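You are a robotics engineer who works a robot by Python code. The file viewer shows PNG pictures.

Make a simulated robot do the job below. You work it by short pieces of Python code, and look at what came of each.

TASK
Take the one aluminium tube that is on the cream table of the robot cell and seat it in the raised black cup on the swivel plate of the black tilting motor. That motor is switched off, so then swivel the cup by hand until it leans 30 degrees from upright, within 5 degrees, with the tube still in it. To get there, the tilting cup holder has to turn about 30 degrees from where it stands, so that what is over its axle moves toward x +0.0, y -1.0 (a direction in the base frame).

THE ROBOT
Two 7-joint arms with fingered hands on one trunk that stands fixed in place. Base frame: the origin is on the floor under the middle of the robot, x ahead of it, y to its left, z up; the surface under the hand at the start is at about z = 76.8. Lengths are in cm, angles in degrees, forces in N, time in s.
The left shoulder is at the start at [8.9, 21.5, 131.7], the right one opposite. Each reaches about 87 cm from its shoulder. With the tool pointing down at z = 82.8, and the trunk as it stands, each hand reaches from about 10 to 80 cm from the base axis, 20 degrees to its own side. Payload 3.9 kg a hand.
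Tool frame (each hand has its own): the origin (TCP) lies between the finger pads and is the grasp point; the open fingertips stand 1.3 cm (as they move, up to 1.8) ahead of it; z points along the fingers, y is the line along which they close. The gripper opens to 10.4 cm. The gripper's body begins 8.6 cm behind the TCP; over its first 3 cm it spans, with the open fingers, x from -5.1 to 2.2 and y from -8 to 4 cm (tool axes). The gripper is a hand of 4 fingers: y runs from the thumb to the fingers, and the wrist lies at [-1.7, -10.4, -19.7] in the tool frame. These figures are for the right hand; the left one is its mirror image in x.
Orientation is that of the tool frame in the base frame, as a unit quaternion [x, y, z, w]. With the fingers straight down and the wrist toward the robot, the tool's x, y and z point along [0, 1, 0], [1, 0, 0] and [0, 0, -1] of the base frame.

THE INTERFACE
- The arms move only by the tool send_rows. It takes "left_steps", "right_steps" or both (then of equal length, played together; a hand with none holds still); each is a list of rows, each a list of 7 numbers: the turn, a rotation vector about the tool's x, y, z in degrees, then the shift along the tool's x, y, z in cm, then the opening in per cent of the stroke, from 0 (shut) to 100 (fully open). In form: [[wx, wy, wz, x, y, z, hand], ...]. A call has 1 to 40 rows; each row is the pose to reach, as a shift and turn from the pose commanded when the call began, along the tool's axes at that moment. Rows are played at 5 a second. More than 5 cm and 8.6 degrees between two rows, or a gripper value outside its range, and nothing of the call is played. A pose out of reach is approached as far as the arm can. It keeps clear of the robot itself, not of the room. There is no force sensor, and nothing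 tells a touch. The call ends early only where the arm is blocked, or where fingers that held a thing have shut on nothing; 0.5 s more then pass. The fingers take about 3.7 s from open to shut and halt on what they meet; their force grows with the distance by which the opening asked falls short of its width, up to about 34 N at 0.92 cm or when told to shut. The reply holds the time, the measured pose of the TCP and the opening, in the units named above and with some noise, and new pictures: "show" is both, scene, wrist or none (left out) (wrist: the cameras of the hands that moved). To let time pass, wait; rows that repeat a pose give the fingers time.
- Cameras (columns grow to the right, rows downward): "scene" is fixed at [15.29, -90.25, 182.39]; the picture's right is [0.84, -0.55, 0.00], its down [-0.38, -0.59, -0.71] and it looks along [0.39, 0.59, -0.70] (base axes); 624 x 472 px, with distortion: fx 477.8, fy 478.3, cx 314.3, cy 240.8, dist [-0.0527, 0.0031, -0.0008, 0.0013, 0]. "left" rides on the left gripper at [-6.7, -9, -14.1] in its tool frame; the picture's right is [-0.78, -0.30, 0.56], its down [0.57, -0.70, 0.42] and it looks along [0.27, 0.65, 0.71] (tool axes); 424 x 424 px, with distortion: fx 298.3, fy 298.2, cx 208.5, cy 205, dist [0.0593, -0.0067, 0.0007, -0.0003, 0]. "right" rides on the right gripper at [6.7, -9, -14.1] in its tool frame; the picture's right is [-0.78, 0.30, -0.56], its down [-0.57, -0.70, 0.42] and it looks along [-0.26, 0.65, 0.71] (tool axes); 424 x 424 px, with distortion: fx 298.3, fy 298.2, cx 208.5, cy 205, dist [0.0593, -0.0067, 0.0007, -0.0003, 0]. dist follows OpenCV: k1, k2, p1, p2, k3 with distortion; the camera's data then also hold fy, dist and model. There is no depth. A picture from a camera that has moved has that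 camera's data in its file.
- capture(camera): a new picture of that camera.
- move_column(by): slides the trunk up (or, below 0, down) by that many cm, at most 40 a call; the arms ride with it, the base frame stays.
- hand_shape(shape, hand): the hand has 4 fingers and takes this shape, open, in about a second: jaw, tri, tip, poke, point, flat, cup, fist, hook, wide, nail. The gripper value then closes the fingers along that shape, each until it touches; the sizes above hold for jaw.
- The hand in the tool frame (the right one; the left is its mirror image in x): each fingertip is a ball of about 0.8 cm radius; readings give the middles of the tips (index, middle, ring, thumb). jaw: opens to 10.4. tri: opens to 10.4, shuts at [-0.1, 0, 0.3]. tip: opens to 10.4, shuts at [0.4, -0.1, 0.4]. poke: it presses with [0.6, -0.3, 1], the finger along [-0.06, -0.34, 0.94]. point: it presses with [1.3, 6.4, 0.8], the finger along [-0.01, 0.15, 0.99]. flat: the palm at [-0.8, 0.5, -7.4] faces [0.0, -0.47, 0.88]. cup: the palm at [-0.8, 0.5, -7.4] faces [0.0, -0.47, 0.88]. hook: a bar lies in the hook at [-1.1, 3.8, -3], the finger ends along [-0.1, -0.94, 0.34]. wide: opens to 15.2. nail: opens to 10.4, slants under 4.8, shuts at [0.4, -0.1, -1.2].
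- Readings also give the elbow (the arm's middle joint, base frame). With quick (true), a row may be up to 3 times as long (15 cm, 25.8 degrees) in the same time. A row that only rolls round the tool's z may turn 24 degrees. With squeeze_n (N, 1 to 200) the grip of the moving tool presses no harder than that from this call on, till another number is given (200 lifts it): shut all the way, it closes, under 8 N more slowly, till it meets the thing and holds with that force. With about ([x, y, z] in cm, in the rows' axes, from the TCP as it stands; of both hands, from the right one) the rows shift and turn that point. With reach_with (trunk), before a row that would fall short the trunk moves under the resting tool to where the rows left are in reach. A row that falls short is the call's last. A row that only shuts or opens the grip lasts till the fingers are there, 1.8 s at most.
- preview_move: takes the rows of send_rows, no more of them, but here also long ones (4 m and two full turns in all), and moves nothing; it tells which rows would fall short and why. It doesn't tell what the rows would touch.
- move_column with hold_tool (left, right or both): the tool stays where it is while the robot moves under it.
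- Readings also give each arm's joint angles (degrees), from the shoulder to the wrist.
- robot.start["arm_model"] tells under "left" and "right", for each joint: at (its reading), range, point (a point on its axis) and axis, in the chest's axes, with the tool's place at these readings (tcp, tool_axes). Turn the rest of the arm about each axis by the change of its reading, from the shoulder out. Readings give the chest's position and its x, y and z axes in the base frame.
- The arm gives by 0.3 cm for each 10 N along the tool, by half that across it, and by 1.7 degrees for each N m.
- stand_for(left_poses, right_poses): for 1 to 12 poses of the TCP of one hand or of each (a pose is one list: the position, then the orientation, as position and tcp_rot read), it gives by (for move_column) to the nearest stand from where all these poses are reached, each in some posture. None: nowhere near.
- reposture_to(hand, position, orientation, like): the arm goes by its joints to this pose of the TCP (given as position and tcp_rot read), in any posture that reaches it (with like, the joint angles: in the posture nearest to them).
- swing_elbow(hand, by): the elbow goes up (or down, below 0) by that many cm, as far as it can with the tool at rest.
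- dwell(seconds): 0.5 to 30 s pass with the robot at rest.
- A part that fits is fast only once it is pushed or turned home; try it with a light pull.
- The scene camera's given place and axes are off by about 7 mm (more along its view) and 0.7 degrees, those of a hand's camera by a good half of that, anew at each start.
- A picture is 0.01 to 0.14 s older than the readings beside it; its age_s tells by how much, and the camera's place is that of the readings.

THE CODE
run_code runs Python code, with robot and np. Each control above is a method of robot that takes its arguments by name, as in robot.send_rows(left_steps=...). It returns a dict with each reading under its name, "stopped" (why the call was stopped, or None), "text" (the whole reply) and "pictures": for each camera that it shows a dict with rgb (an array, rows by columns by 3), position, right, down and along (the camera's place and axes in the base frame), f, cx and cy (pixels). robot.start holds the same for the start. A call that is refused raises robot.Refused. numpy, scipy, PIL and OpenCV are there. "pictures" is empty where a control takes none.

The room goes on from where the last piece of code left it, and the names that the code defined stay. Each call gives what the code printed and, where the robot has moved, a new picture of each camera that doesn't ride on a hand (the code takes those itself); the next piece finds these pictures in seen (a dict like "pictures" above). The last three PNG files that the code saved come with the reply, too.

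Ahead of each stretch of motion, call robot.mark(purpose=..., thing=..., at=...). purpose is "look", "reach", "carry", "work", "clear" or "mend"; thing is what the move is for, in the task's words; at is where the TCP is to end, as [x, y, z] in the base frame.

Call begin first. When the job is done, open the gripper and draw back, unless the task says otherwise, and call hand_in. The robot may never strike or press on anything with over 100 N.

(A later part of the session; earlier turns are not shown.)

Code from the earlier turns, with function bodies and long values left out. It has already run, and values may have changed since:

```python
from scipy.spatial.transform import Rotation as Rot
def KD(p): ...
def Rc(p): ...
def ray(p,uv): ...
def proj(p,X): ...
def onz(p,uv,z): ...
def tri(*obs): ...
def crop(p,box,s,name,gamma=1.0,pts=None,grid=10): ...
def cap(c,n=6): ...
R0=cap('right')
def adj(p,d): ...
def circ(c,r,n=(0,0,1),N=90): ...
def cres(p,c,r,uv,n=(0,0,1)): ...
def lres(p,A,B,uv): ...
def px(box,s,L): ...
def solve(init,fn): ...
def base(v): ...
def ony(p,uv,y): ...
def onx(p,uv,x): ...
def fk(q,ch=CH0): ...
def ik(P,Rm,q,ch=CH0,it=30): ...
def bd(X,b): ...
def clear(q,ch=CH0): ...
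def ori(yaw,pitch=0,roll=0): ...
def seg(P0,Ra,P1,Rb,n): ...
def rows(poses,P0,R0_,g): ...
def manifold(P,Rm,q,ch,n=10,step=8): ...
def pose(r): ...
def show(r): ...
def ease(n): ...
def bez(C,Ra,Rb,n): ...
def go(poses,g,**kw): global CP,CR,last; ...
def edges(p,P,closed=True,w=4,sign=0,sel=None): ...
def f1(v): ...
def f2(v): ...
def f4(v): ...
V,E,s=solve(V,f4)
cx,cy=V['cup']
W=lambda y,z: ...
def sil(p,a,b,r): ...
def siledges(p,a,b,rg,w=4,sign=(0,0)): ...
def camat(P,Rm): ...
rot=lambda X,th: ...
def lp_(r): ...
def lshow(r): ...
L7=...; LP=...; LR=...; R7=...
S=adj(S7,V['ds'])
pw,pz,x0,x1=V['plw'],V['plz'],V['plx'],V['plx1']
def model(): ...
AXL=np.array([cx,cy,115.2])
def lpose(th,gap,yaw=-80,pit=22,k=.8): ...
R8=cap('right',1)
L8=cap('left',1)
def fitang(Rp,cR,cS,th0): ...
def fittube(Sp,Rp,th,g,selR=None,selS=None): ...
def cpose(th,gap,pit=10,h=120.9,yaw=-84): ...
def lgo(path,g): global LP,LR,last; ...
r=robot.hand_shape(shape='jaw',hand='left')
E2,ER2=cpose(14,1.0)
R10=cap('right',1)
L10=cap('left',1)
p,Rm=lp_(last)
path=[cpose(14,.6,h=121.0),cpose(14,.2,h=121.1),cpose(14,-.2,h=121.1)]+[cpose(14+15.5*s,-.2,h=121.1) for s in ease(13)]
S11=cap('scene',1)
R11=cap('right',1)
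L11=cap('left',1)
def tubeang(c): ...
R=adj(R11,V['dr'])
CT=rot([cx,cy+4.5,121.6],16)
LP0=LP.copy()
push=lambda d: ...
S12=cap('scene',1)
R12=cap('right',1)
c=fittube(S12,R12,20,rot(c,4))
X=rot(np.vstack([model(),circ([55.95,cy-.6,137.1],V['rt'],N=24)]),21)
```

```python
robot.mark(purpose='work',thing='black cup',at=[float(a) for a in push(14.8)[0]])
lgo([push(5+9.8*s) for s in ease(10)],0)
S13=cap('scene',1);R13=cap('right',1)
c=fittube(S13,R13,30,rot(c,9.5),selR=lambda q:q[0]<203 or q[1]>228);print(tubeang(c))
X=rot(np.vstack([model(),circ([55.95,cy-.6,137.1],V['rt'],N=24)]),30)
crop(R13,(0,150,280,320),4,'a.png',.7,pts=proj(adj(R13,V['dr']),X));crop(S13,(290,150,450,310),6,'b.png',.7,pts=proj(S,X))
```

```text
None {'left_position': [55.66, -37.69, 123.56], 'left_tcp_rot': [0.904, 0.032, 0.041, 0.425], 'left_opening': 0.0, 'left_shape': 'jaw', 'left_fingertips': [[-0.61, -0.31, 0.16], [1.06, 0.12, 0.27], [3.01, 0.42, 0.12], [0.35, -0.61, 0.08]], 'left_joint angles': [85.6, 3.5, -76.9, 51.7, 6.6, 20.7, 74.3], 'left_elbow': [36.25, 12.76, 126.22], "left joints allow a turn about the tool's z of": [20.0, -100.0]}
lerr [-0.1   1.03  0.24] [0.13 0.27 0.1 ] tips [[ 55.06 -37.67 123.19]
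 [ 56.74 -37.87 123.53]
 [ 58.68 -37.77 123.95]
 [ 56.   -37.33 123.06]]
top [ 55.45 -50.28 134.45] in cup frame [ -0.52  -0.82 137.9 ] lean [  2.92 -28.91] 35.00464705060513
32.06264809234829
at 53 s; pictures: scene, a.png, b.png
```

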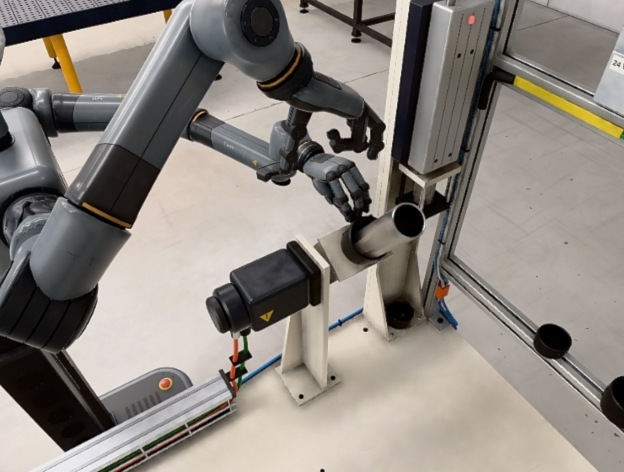

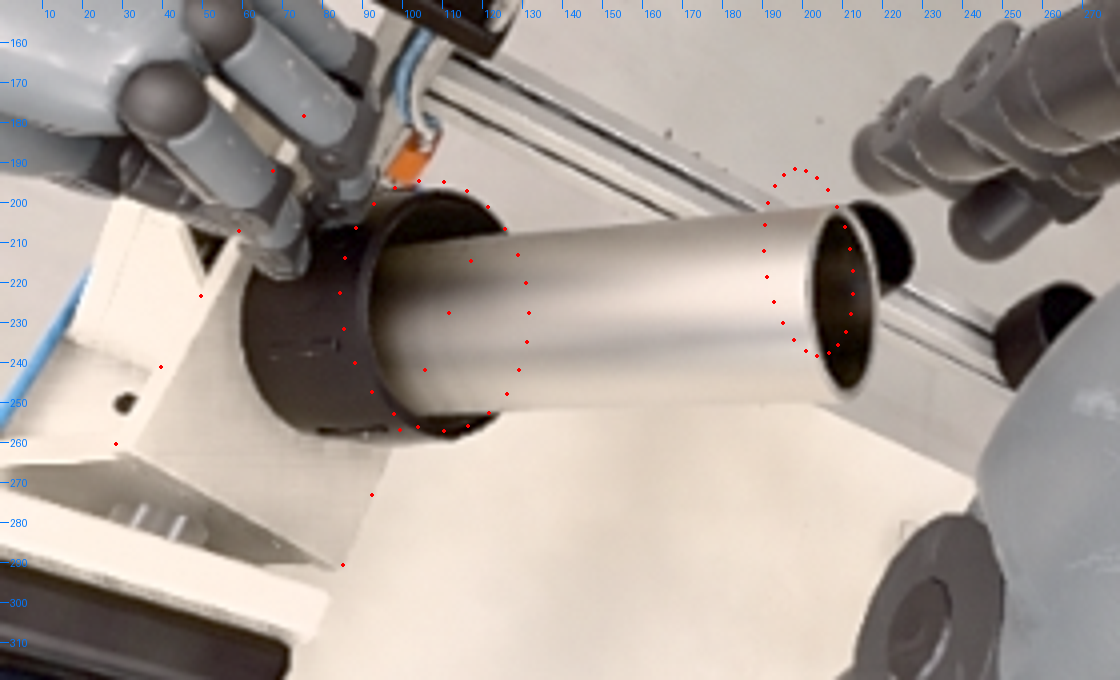

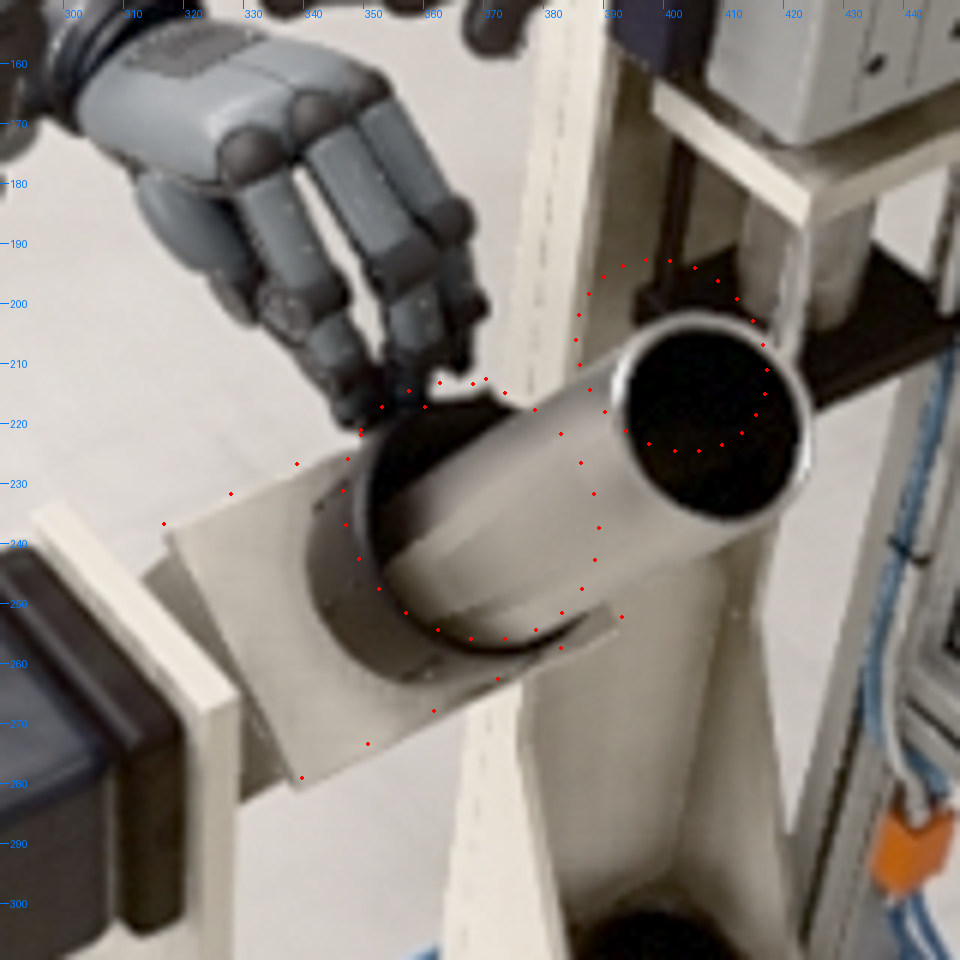

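```python
R=adj(R13,V['dr'])
c=fittube(S13,R13,34,tri((S,(407.8,219.5)),(R,(209.8,224.5)))[0],selR=lambda q:q[0]<210 or q[1]>226,selS=None);print(tubeang(c))
th=fitang(R,px((0,150),4,[(121,453),(335,570)]),px((290,150),6,[(169,537),(301,788),(618,629)]),33.)
X=rot(np.vstack([model(),circ([55.95,cy-.6,137.1],V['rt'],N=24)]),34)
L13=cap('left',1)
crop(R13,(0,180,230,310),5,'a.png',.6,pts=proj(R,X));crop(S13,(300,190,430,300),8,'b.png',.6,pts=proj(S,X));crop(L13,(100,60,424,424),3,'c.png',.7,grid=50,pts=proj(L13,X))
```

```text
top [ 55.93 -51.52 132.89] in cup frame [ -0.03  -1.13 137.3 ] lean [  2.04 -36.97] 3.179330366249302
36.91803171421551
{'th': np.float64(33.15206462702063)} {'th': np.float64(1.015874931732036)} [ 1.03 -0.43  1.24  0.66 -0.07 -1.63  0.12 -0.48  0.65 -0.83]
at 55 s; pictures: a.png, b.png, c.png
```

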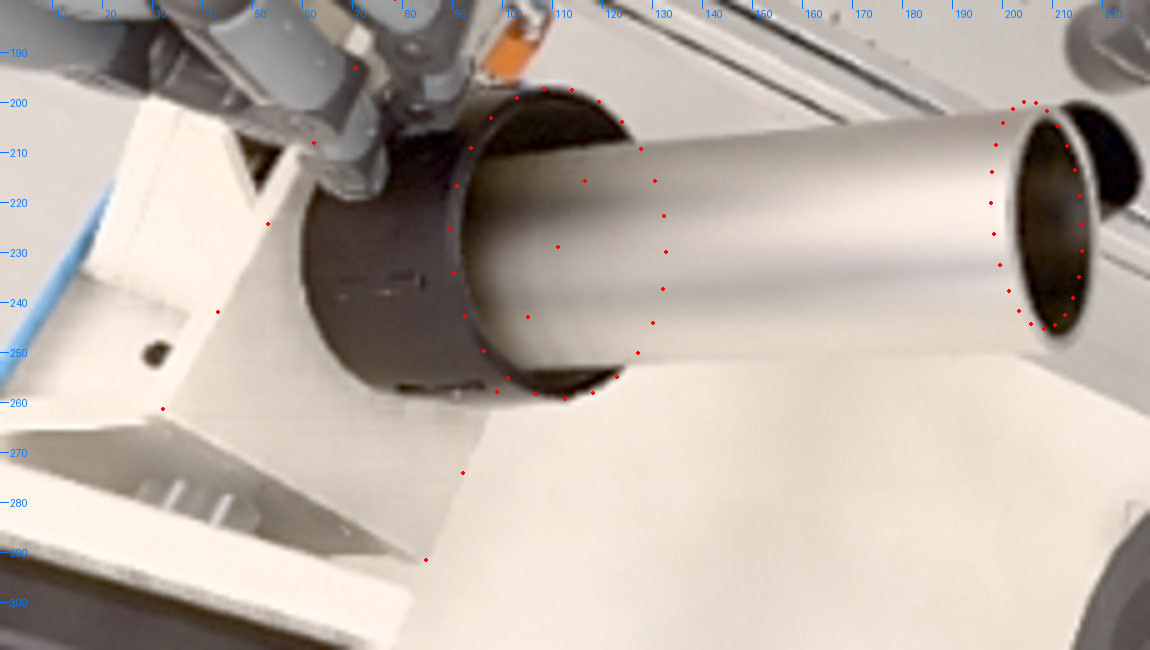

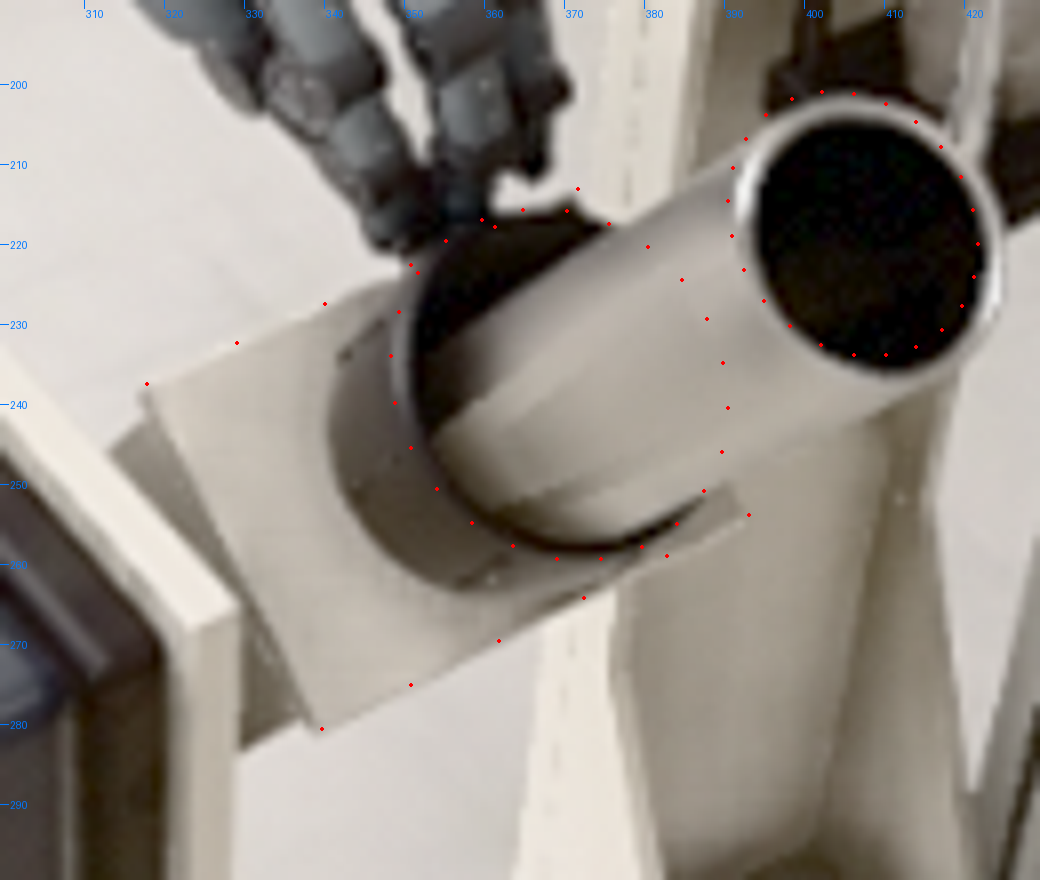

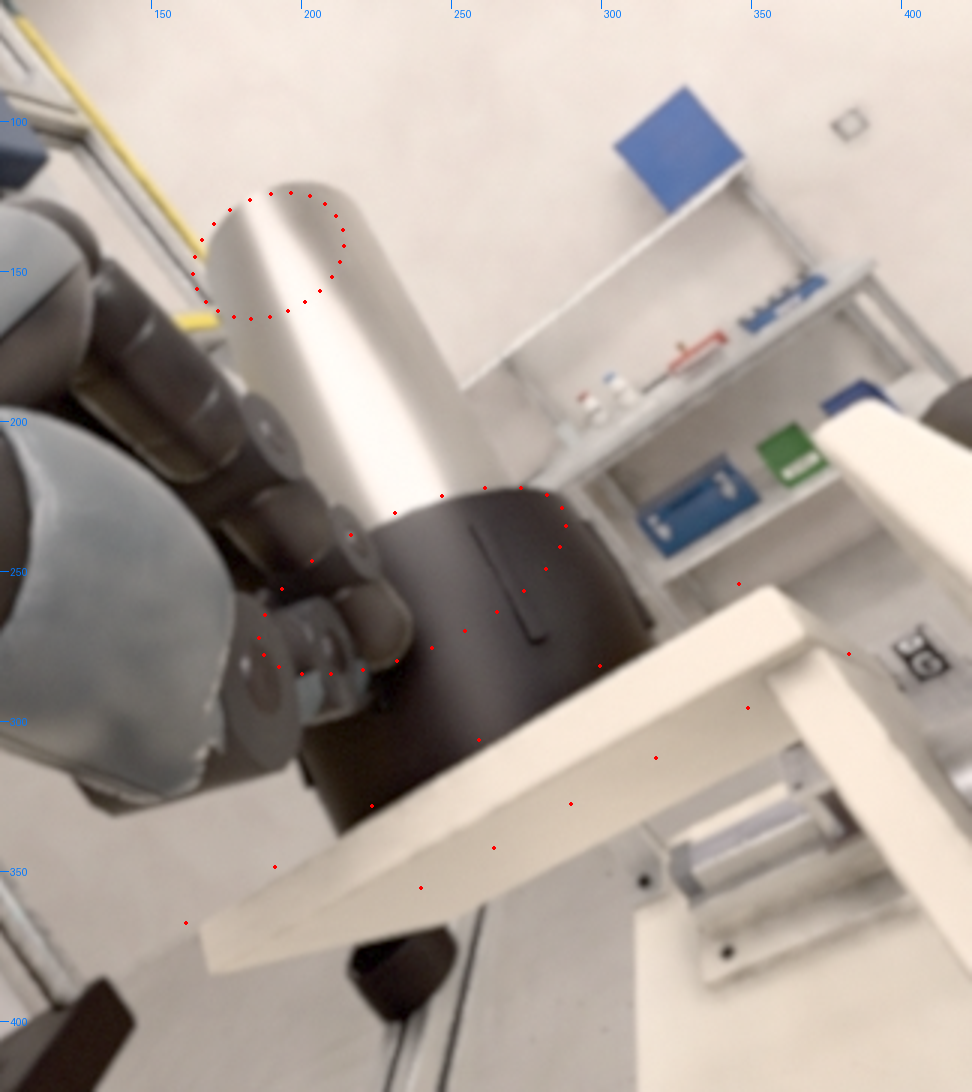

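```python
E3=LP+np.array([0,4.2,1.6])
robot.mark(purpose='clear',thing='black cup',at=[float(a) for a in E3])
lgo(bez([LP,E3],LR,LR,6),0)
S14=cap('scene',1);R14=cap('right',1);L14=cap('left',1);R=adj(R14,V['dr'])
c=fittube(S14,R14,35,c,selR=lambda q:q[0]<205 or q[1]>226);print(tubeang(c))
X=rot(np.vstack([model(),circ([55.95,cy-.6,137.1],V['rt'],N=24)]),34)
crop(R14,(0,175,140,310),8,'a.png',.8,pts=proj(R,X));crop(S14,(300,190,430,300),8,'b.png',.6,pts=proj(S,X));crop(L14,(100,60,424,424),3,'c.png',1.3,grid=20)
```

```text
None {'left_position': [55.78, -34.41, 124.76], 'left_tcp_rot': [0.903, 0.031, 0.041, 0.426], 'left_opening': 0.0, 'left_shape': 'jaw', 'left_fingertips': [[-0.69, -0.13, 0.11], [1.1, 0.57, 0.44], [3.01, 0.42, 0.12], [0.45, -0.37, 0.17]], 'left_joint angles': [84.1, 12.1, -76.1, 62.5, 4.6, 18.8, 76.2], 'left_elbow': [37.63, 17.22, 126.89], "left joints allow a turn about the tool's z of": [30.0, -130.0]}
lerr [ 0.02  0.11 -0.16] [-0.02  0.22 -0.  ] tips [[ 55.1  -34.47 124.56]
 [ 56.93 -35.01 124.97]
 [ 58.79 -34.49 125.15]
 [ 56.24 -34.26 124.39]]
top [ 55.88 -51.64 132.95] in cup frame [ -0.09  -0.81 137.44] lean [  2.06 -37.14] 3.4547888322930564
37.08483073961957
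at 57 s; pictures: scene, a.png, b.png, c.png
```

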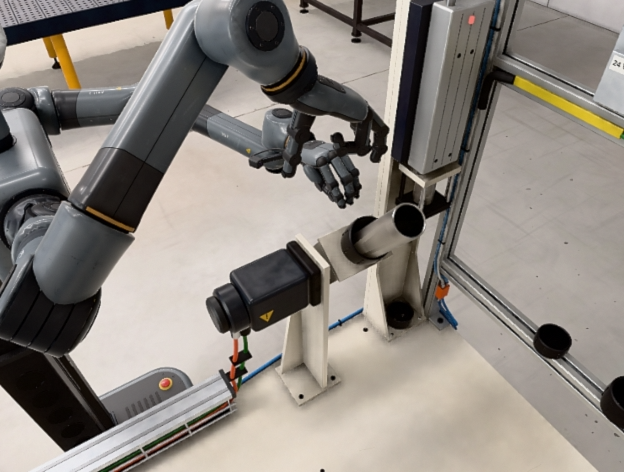

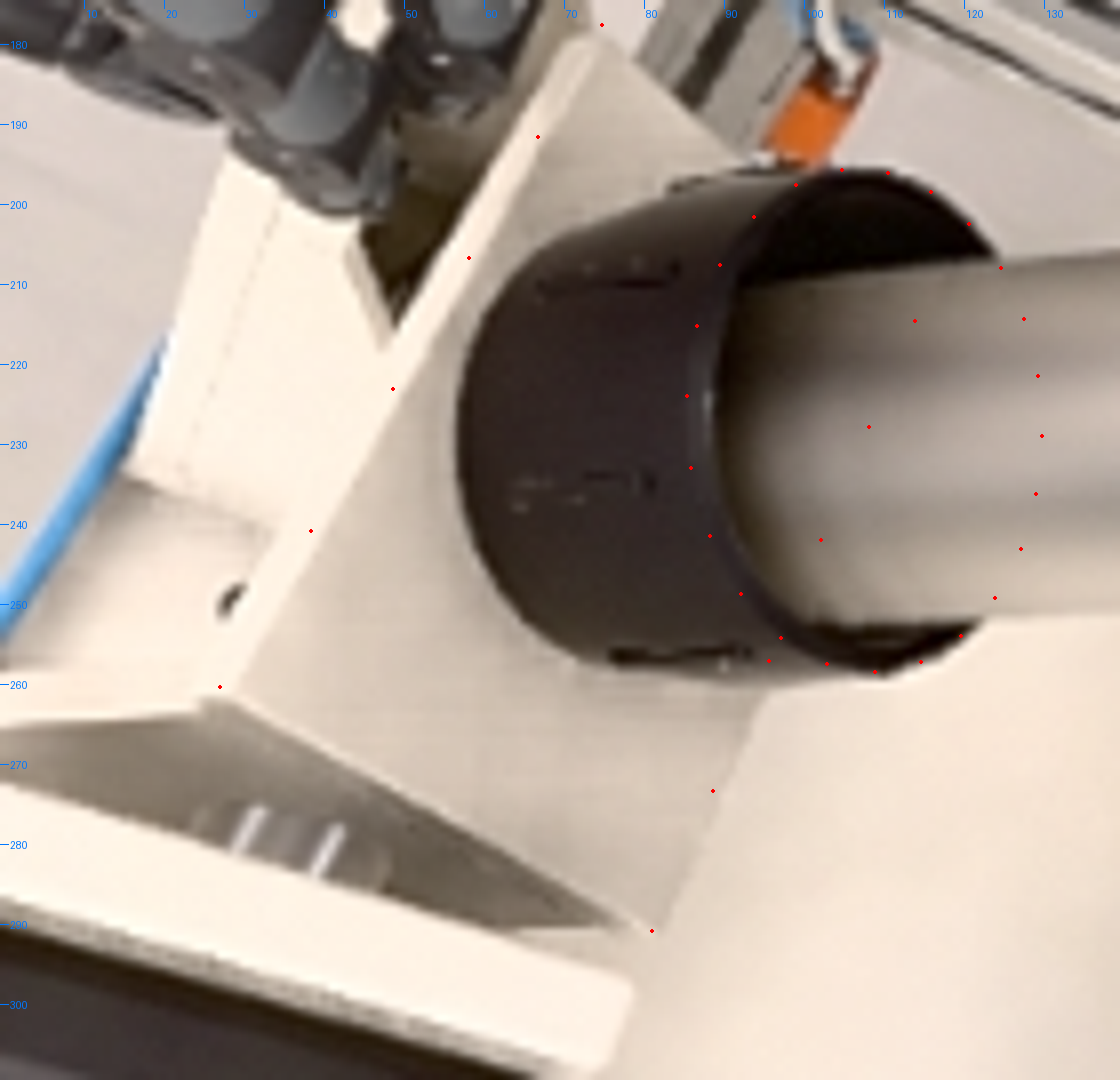

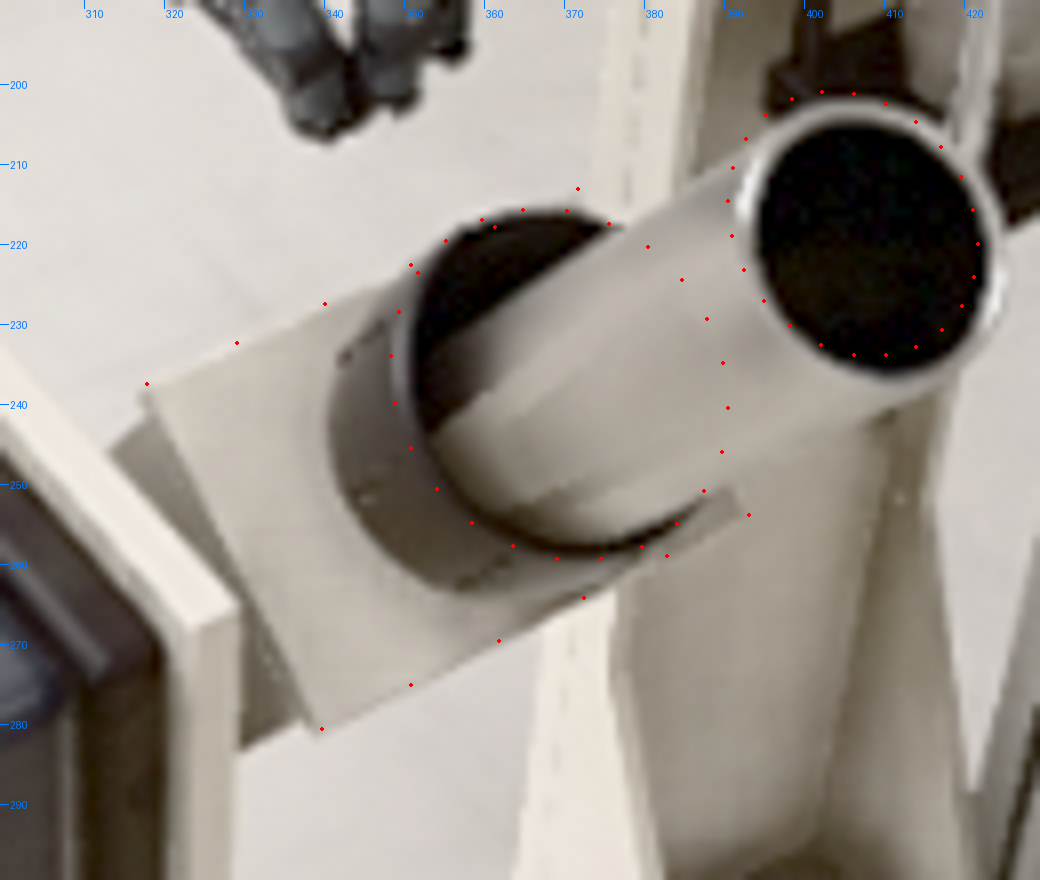

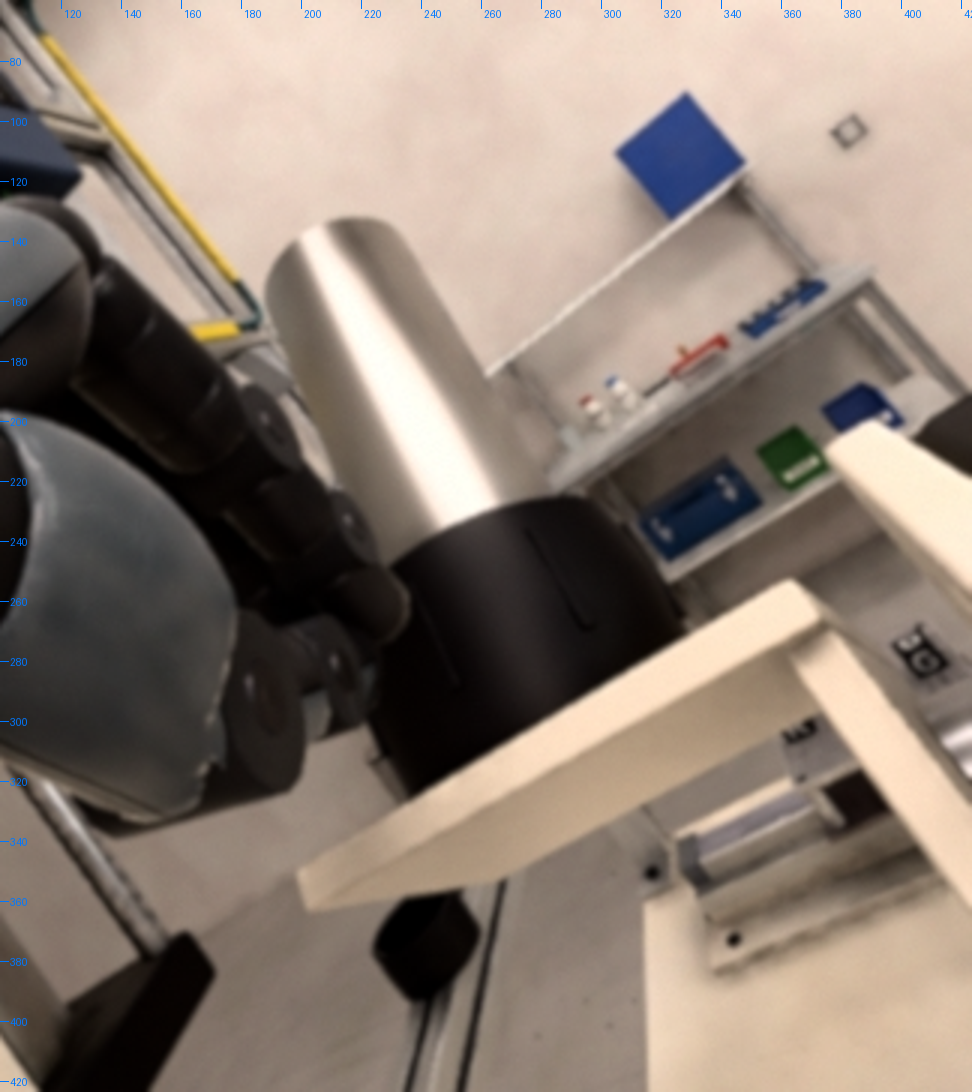

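```python
OB=[(L7,0,px((140,40),4,[(732,484),(np.nan,np.nan),(731,573),(772,541),(765,317),(1112,1062)])),
(L8,1,px((140,60),4,[(765,466),(143,910),(752,560),(800,527),(800,278),(np.nan,np.nan)])),
(L10,1,px((100,60),3,[(750,538),(238,860),(749,620),(790,590),(825,440),(np.nan,np.nan)])),
(L13,2,px((100,60),3,[(768,586),(198,928),(766,678),(815,648),(812,432),(np.nan,np.nan)])),
(L14,2,px((100,60),3,[(790,578),(296,872),(789,655),(830,629),(824,447),(np.nan,np.nan)]))]
def fl(v):
    A=np.array([0,v['cy'],v['az']]);ro=lambda X,t:np.array(X)@Rot.from_euler('x',t,degrees=True).as_matrix().T+A
    o=[v['dl']/[.3,.3,.3,.25,.25,.4],[(v['cy']-cy)/.1]]
    M=[[v['x0'],v['w'],v['h']],[v['x1'],v['w'],v['h']],[v['fx1'],v['fw'],v['fh']],[v['fx0'],v['fw'],v['fh']],[0,0,0],[v['fx1'],v['fw'],v['fb']]]
    for L,i,uv in OB:
        X=ro(M,v['th'][i]);X[4]=v['up'];o.append(np.nan_to_num(proj(adj(L,v['dl']),X)-uv)/1.5)
    C=[M[0],[v['x0'],-v['w'],v['h']],[v['x1'],-v['w'],v['h']],[v['fx0'],-v['fw'],v['fb']]]
    o+=[(proj(S,ro(C,v['th'][0]))-[(310.5,237),(336,265.5),(391,239),(334,297)])/.8]
    o+=[(proj(S,ro(C,v['th'][1]))-(px((290,140),6,[(138,583),(294,801),(612,640)])+px((290,150),6,[(243,867)])))/.8]
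    o+=[(proj(S,ro(C[:3],v['th'][2]))-px((300,190),8,[(145,388),(320,738),(745,517)]))/.8]
    o+=[proj(adj(R7,V['dr']),ro(C[:2],v['th'][0]))-px((0,110),5,[(2,739),(398,869)])]
    o+=[proj(adj(R8,V['dr']),ro(C[:2],v['th'][1]))-px((0,150),4,[(38,437),(326,552)])]
    o+=[proj(adj(R14,V['dr']),ro(C[:2]+[M[1]],v['th'][2]))-px((0,175),8,[(222,694),(652,937),(600,33)])]
    o+=[proj(S,v['up'])-(299,232.5),proj(adj(R0,V['dr']),v['up'])-(23,251.5),[v['th'][0]/.5]]
    return o
W,E,s=solve(dict(dl=np.zeros(6),cy=cy,az=115.2,x0=x0,x1=x1,w=pw,h=3.35,fx0=49.05,fx1=50.,fw=4.,fh=2.6,fb=-6.,th=np.array([0,14,35.]),up=V['up++']),fl)
for k in W:print(k,np.round(W[k],2),np.round(E[k],2))
print(s.cost,s.fun)
```

```text
dl [-0.33  0.4   0.73 -0.26  0.16 -0.07] [0.28 0.3  0.27 0.12 0.13 0.13]
cy -38.23 0.05
az 115.13 0.17
x0 48.92 0.05
x1 61.57 0.1
w 4.47 0.04
h 3.37 0.15
fx0 49.01 0.07
fx1 49.83 0.07
fw 3.73 0.18
fh 2.46 0.16
fb -6.45 0.18
th [-0.16 14.14 33.66] [0.44 0.79 0.91]
up [ 47.08 -35.52 121.73] [0.16 0.34 0.18]
185.58186130196026 [ -1.08   1.33   2.44  -1.06   0.62  -0.16  -0.09   0.15   0.57   0.
   0.    -0.35  -0.6   -0.17  -0.25  -4.97  -2.69   0.43  -0.76  -1.33
   2.74  -0.33   1.02  -0.79   2.11  -0.13   1.9   -5.26  -3.74   0.
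   0.     0.03  -0.07  -0.21  -0.87  -0.71  -0.79  -0.26   0.44 -13.89
 -14.76   0.     0.     0.83  -0.65   1.04  -1.79   0.31  -1.05   0.39
  -0.22   6.45   4.88   0.     0.     0.67   0.34   0.18  -0.2    0.04
  -0.07   0.11   0.78   6.02   6.01   0.     0.    -0.86   0.24   0.2
   0.62  -0.04   0.35  -0.89   0.59  -0.05  -0.37  -0.4   -0.14   1.4
  -0.3   -1.99   0.15  -0.54   0.    -0.32  -0.84   0.49  -0.16  -0.17
   0.01  -0.28  -0.27   1.99  -0.38   1.35  -0.02  -1.1    0.3   -0.35
   0.34   0.01  -0.62   7.22   1.41  20.07   5.11  -0.32]
at 57 s; pictures: none, as the robot has not moved
```

```python
for k,(L,i,uv) in enumerate(OB):
    if k>0: uv[4]=(np.nan,np.nan)
W,E,s=solve(W,fl)
for k in W:print(k,np.round(W[k],2),np.round(E[k],2))
print(s.cost)
AX2=np.array([0,W['cy'],W['az']]);FX=(W['fx0']+W['fx1'])/2
def fpose(th,gap,zz=-5.0):
    Rx=Rot.from_euler('x',th,degrees=True).as_matrix()
    Rm=ori(-87,0,-(90-47))
    return AX2+Rx@np.array([FX,W['fw']+.6+gap,zz])-Rm@np.array([.28,0,.2])+[0,0,.1],Rm
E4,ER4=fpose(34.5,1.2)
path=bez([LP,LP+[-1,4,-1],E4+[0,2.5,2.5],E4],LR,ER4,10)
print(rot([p for p,_ in path],-34.5)-[0,cy,115.2])
print(robot.preview_move(left_steps=rows(path+[fpose(34.5,-2)],LP,LR,0))['text'])
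```

```text
dl [-0.01  0.21  0.37 -0.21  0.05  0.29] [0.24 0.27 0.23 0.11 0.12 0.13]
cy -38.26 0.05
az 115.24 0.16
x0 48.93 0.05
x1 61.46 0.1
w 4.47 0.04
h 3.27 0.14
fx0 49.04 0.07
fx1 49.85 0.07
fw 3.78 0.18
fh 2.35 0.15
fb -6.47 0.17
th [-0.42 14.47 34.48] [0.47 0.77 0.88]
up [ 47.02 -33.25 120.18] [0.08 0.11 0.15]
20.89895063086697
[[55.59  8.92  5.44]
 [55.15  9.39  4.52]
 [54.41  9.74  3.2 ]
 [53.42  9.82  1.62]
 [52.3   9.59 -0.05]
 [51.18  9.06 -1.66]
 [50.22  8.28 -3.05]
 [49.53  7.33 -4.08]
 [49.21  6.41 -4.63]
 [49.16  5.81 -4.81]]
every row is in reach
left fingertips at the last pose, as now bent (base frame): [[48.4, -33.8, 112.5], [50.2, -33.7, 112.5], [52.1, -33.6, 112.8], [49.3, -32.9, 112.4]]
at 59 s; pictures: scene
```

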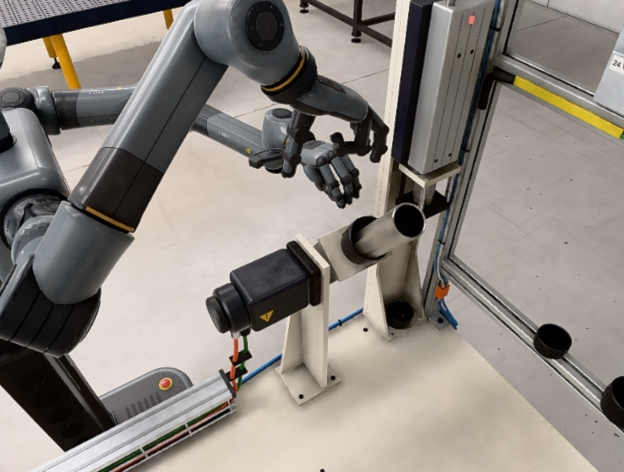

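```python
def fpose(th,gap,zz=-5.1):
    Rx=Rot.from_euler('x',th,degrees=True).as_matrix()
    Rm=ori(-90,0,-(90-43))
    return AX2+Rx@np.array([FX,W['fw']+.6+gap,zz])-Rm@np.array([.28,0,.2])+[0,0,.1],Rm
E4,ER4=fpose(34.5,1.0)
robot.mark(purpose='mend',thing='tilting cup holder',at=[float(a) for a in fpose(30,0)[0]])
lgo(bez([LP,LP+[-1,4,-1],E4+[0,2.5,2.5],E4],LR,ER4,10),0)
S15=cap('scene',1);R15=cap('right',1);L15=cap('left',1)
c=fittube(S15,R15,35,c,selR=lambda q:q[0]<205 or q[1]>226);print(tubeang(c))
p,Rm=lp_(last);T=p+np.array(last['left_fingertips'])@Rm.T;print(rot(T,-34.5)-[0,cy,115.2])
FL=lambda th:np.array([[x,W['fw'],z] for x in(W['fx0'],W['fx1']) for z in np.linspace(W['fb'],2.3,8)])@Rot.from_euler('x',th,degrees=True).as_matrix().T+AX2
X=np.vstack([FL(34.5),T])
crop(L15,(60,60,360,380),3,'a.png',.8,grid=50,pts=proj(adj(L15,W['dl']),X));crop(S15,(250,170,430,320),5,'b.png',.7,pts=proj(S,X))
```

```text
None {'left_position': [49.33, -30.95, 114.37], 'left_tcp_rot': [0.918, 0.001, 0.0, 0.397], 'left_opening': 0.15, 'left_shape': 'jaw', 'left_fingertips': [[-0.7, 0.47, 0.5], [1.09, 0.34, 0.38], [3.01, 0.42, 0.12], [0.18, -1.42, 0.21]], 'left_joint angles': [71.9, 18.7, -79.4, 77.6, -0.1, 17.2, 72.6], 'left_elbow': [36.89, 22.42, 121.24], "left joints allow a turn about the tool's z of": [70.0, -140.0]}
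lerr [ 0.17 -0.16  0.05] [0.23 0.05 0.11] tips [[ 48.63 -31.64 114.37]
 [ 50.42 -31.46 114.36]
 [ 52.34 -31.32 114.59]
 [ 49.51 -30.13 113.19]]
top [ 55.9  -51.6  132.88] in cup frame [ -0.06  -0.82 137.35] lean [  1.05 -36.95] 3.8535442915434857
37.121536527337554
[[48.63  4.96 -4.41]
 [50.42  5.1  -4.53]
 [52.34  5.34 -4.41]
 [49.51  5.53 -6.24]]
at 63 s; pictures: scene, a.png, b.png
```

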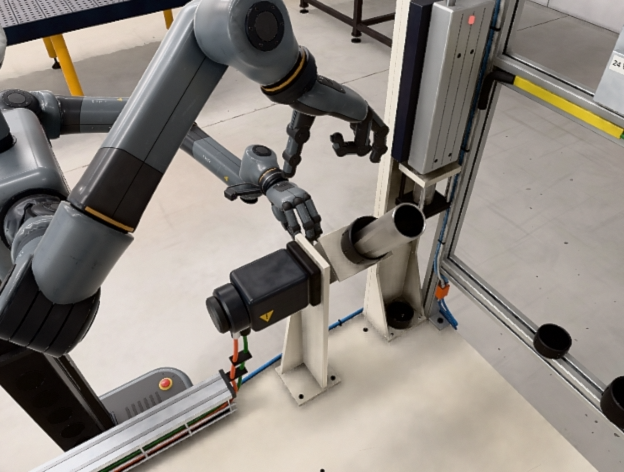

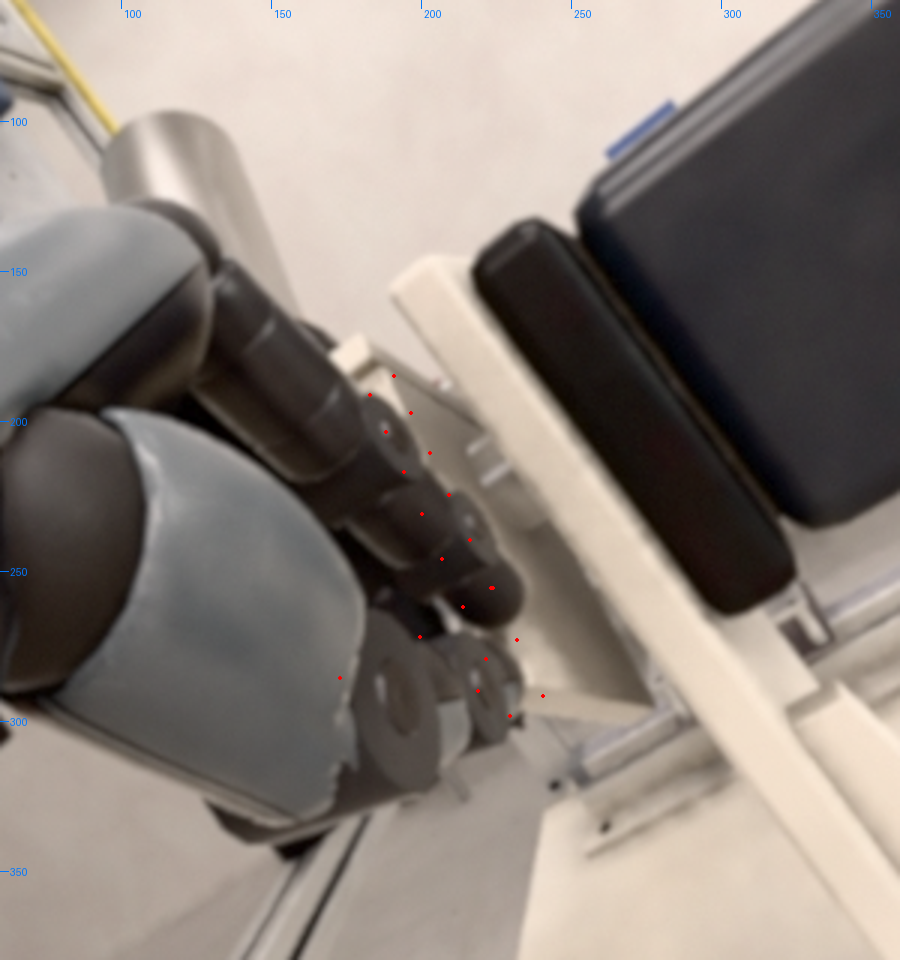

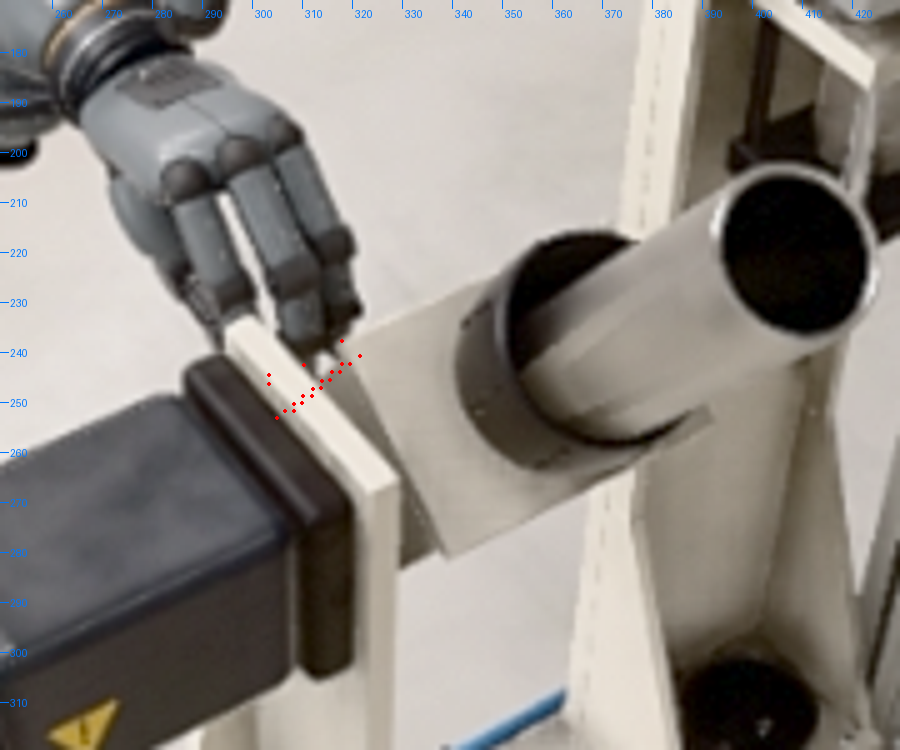

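```python
RF=ori(-90,0,-(90-35))
def fpose(th,gap,zz=-4.6):
    Rx=Rot.from_euler('x',th,degrees=True).as_matrix()
    return AX2+Rx@np.array([FX+.05,W['fw']+.7+gap,zz])-RF@np.array([.28,0,.2]),RF
C0=fpose(34.5,0)[0];dn=np.array([0,-.78,-.62])
path=seg(LP,LR,*fpose(34.5,.3),3)+[(C0+dn*d,RF) for d in(0,.25,.5,.7,.85,1.0)]
robot.mark(purpose='mend',thing='tilting cup holder',at=[float(a) for a in path[-1][0]])
lgo(path,0)
def meas():
    global c,Sx,Rx_,Lx
    Sx=cap('scene',1);Rx_=cap('right',1);Lx=cap('left',1)
    for _ in range(2): c=fittube(Sx,Rx_,tubeang(c)-2,c,selR=lambda q:q[0]<200 or q[1]>226)
    th=tubeang(c)-2.1;print('cup angle',th,last['chest position'])
    p,Rm=lp_(last);T=p+np.array(last['left_fingertips'])@Rm.T;print(rot(T,-th)-[0,cy,115.2])
    crop(Lx,(60,60,360,380),3,'a.png',.8,grid=50);crop(Sx,(250,170,430,320),5,'b.png',.7,pts=proj(S,rot(np.vstack([model(),circ([55.95,cy-.75,137.1],V['rt'],N=24)]),30)))
    return th
th=meas()
```

```text
None {'left_position': [49.29, -31.72, 114.17], 'left_tcp_rot': [0.885, 0.0, 0.003, 0.466], 'left_opening': 0.03, 'left_shape': 'jaw', 'left_fingertips': [[-0.72, 0.29, 0.27], [1.05, 0.25, 0.21], [3.01, 0.42, 0.12], [0.34, -0.08, -0.06]], 'left_joint angles': [62.8, 12.3, -72.5, 72.7, -0.3, 21.3, 62.9], 'left_elbow': [34.79, 20.67, 116.52], "left joints allow a turn about the tool's z of": [70.0, -90.0]}
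lerr [0.08 0.86 0.69] [-0.54 -0.3   0.16] tips [[ 48.57 -32.11 114.25]
 [ 50.34 -32.03 114.26]
 [ 52.3  -32.05 114.46]
 [ 49.63 -31.62 114.14]]
top [ 56.   -51.51 132.81] in cup frame [  0.04  -0.74 137.25] lean [  3.3  -35.53] 1.8134558958471896
top [ 56.   -51.51 132.81] in cup frame [  0.04  -0.77 137.25] lean [  3.34 -35.58] 1.7560103286544795
cup angle 34.948164526122675 [-0.18, 0.46, 128.99]
[[48.57  4.47 -4.28]
 [50.34  4.54 -4.31]
 [52.3   4.64 -4.14]
 [49.63  4.8  -4.65]]
at 65 s; pictures: scene, a.png, b.png
```

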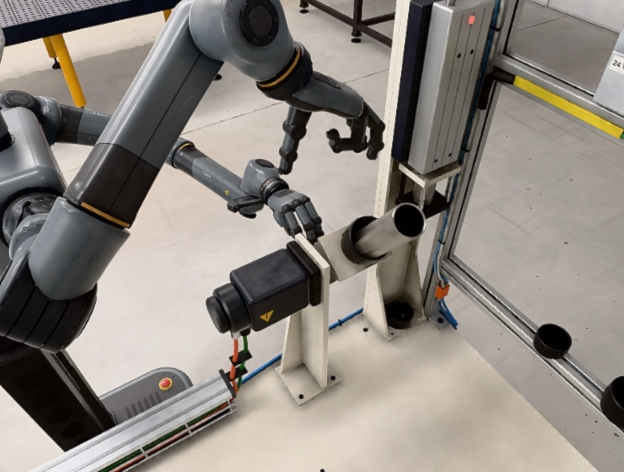

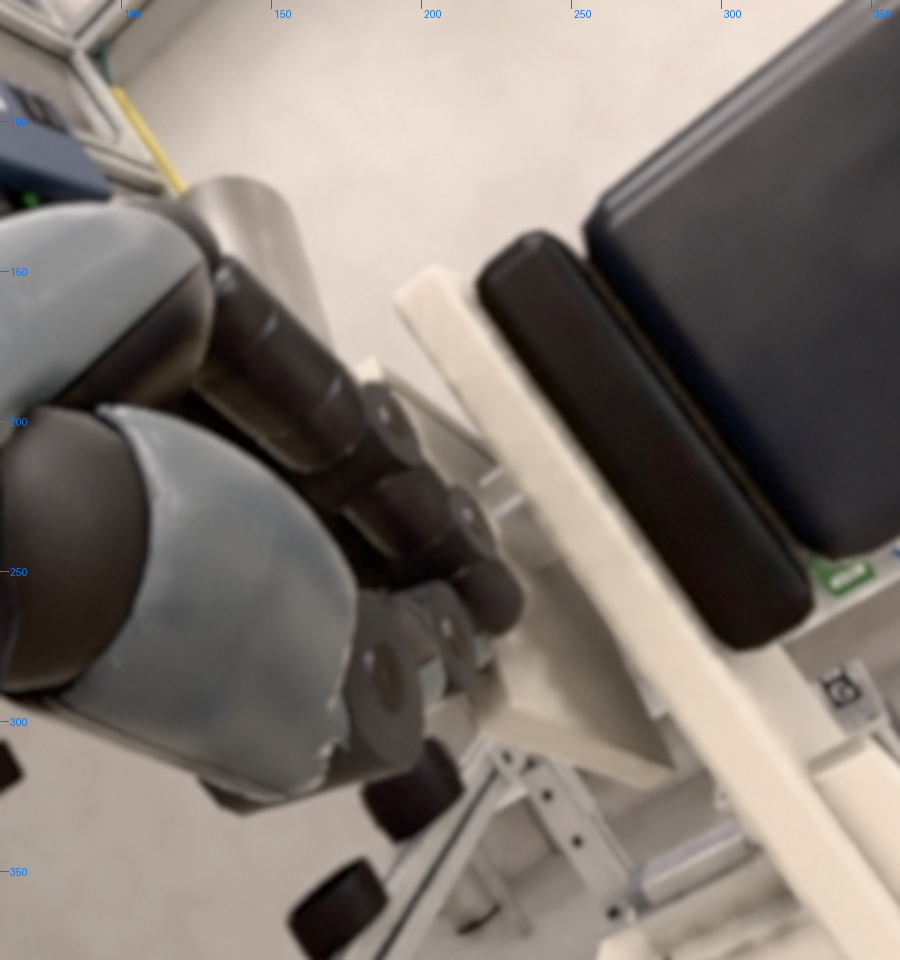

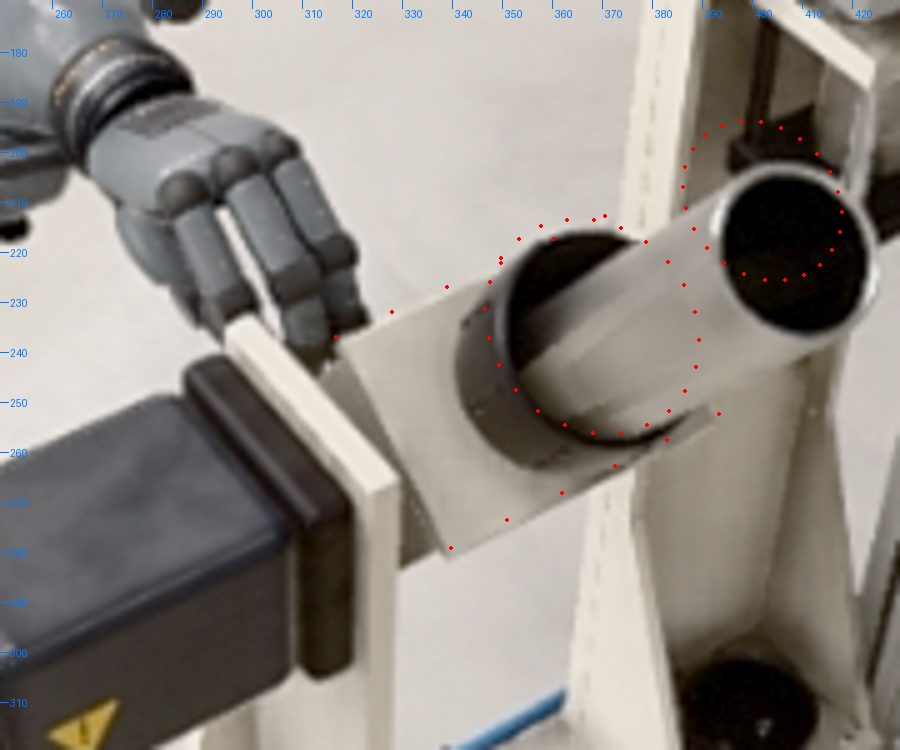

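```python
dt=np.array([0,-.22,-.975]);B0=LP.copy()
lgo([(B0+dt*.7*s,RF) for s in ease(5)],0)
th=meas()
```

```text
None {'left_position': [49.16, -31.82, 113.87], 'left_tcp_rot': [0.883, 0.001, 0.004, 0.47], 'left_opening': 0.03, 'left_shape': 'jaw', 'left_fingertips': [[-0.72, 0.29, 0.27], [1.16, 0.38, 0.19], [3.01, 0.42, 0.12], [0.22, -0.03, -0.09]], 'left_joint angles': [62.2, 12.0, -72.2, 72.4, -0.4, 21.7, 62.1], 'left_elbow': [34.51, 20.85, 116.57], "left joints allow a turn about the tool's z of": [70.0, -90.0]}
lerr [-0.05  0.91  1.07] [-1.05 -0.35  0.31] tips [[ 48.44 -32.21 113.96]
 [ 50.32 -32.18 114.09]
 [ 52.17 -32.14 114.17]
 [ 49.38 -31.73 113.9 ]]
top [ 55.98 -51.48 132.81] in cup frame [  0.02  -0.74 137.23] lean [  2.02 -35.77] 2.205829521769301
top [ 55.98 -51.48 132.82] in cup frame [  0.02  -0.77 137.23] lean [  2.11 -35.8 ] 2.2142952802416387
cup angle 34.86875761952428 [-0.25, 0.5, 128.78]
[[48.44  4.22 -4.46]
 [50.32  4.32 -4.37]
 [52.17  4.4  -4.32]
 [49.38  4.58 -4.78]]
at 69 s; pictures: scene, a.png, b.png
```

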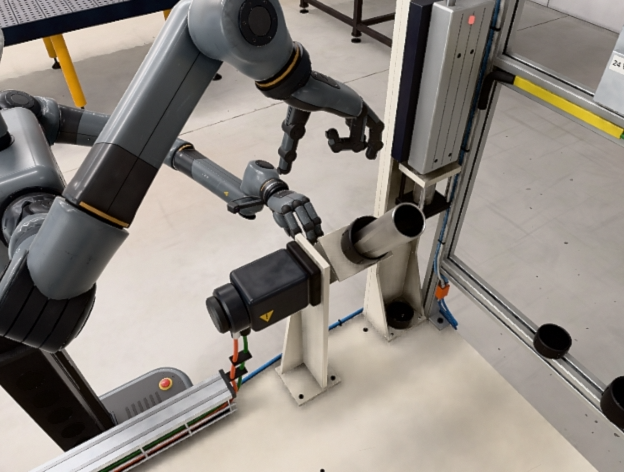

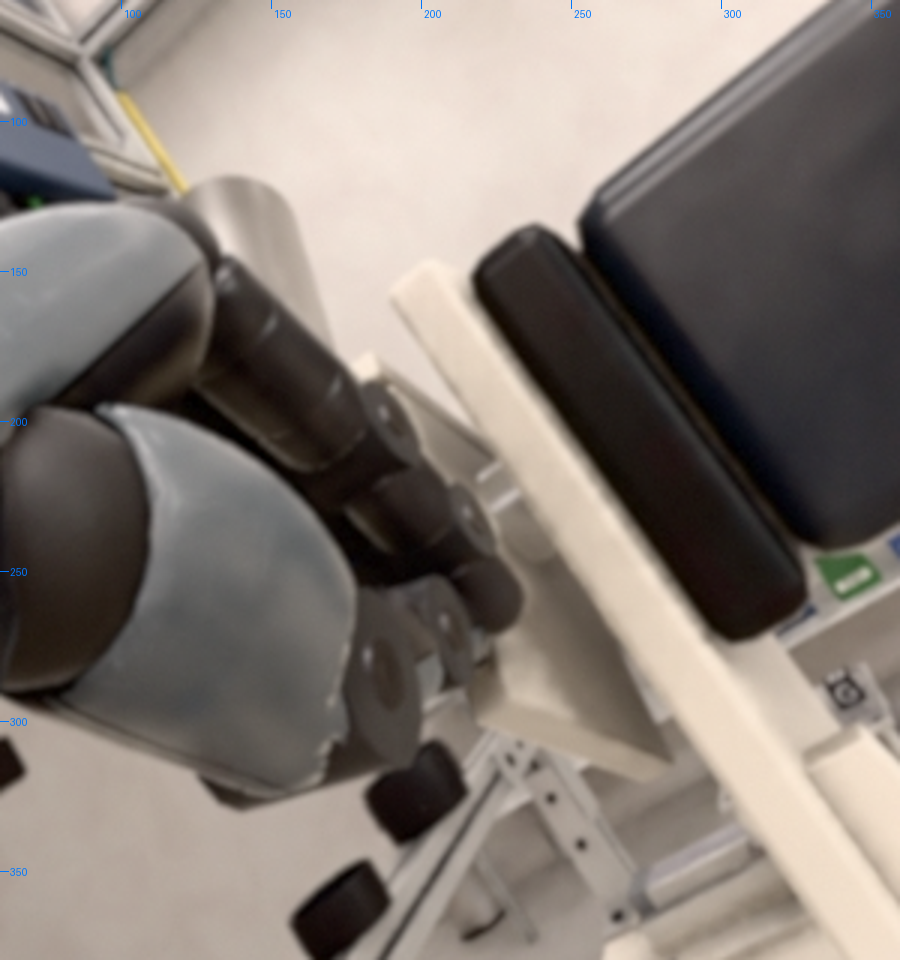

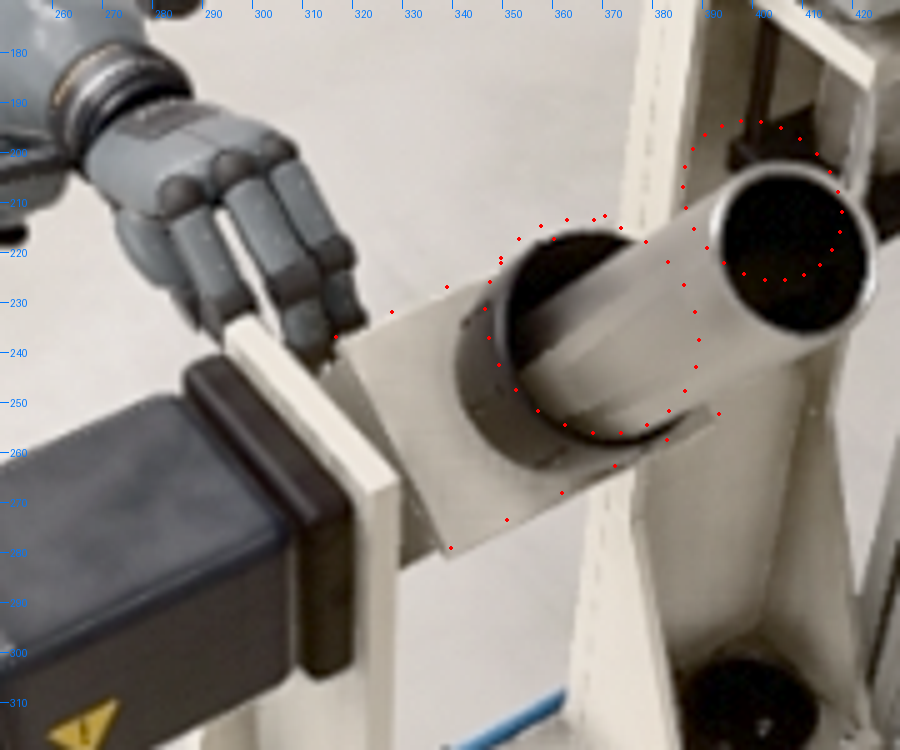

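```python
B0=LP.copy()
lgo([(B0+np.array([.12,-.03,-.52])*s,RF) for s in ease(4)],0)
th=meas()
```

```text
None {'left_position': [49.26, -31.69, 113.65], 'left_tcp_rot': [0.882, -0.001, 0.003, 0.471], 'left_opening': 0.03, 'left_shape': 'jaw', 'left_fingertips': [[-0.68, 0.25, 0.38], [1.16, 0.38, 0.19], [3.01, 0.42, 0.12], [0.22, -0.03, -0.09]], 'left_joint angles': [61.9, 11.7, -72.3, 71.9, -0.3, 22.1, 61.7], 'left_elbow': [34.41, 20.6, 116.34], "left joints allow a turn about the tool's z of": [70.0, -90.0]}
lerr [-0.07  1.07  1.37] [-1.21 -0.36  0.06] tips [[ 48.58 -32.15 113.64]
 [ 50.42 -32.06 113.87]
 [ 52.27 -32.02 113.95]
 [ 49.48 -31.6  113.68]]
top [ 56.04 -50.99 133.18] in cup frame [  0.07  -0.16 137.25] lean [  2.58 -34.58] 4.090548950368857
top [ 56.02 -50.96 133.2 ] in cup frame [  0.06  -0.73 137.23] lean [  2.82 -34.4 ] 2.3611521672056286
cup angle 33.181257483506 [-0.29, 0.52, 128.77]
[[48.58  4.23 -4.63]
 [50.42  4.43 -4.49]
 [52.27  4.51 -4.44]
 [49.48  4.71 -4.9 ]]
at 73 s; pictures: scene, a.png, b.png
```

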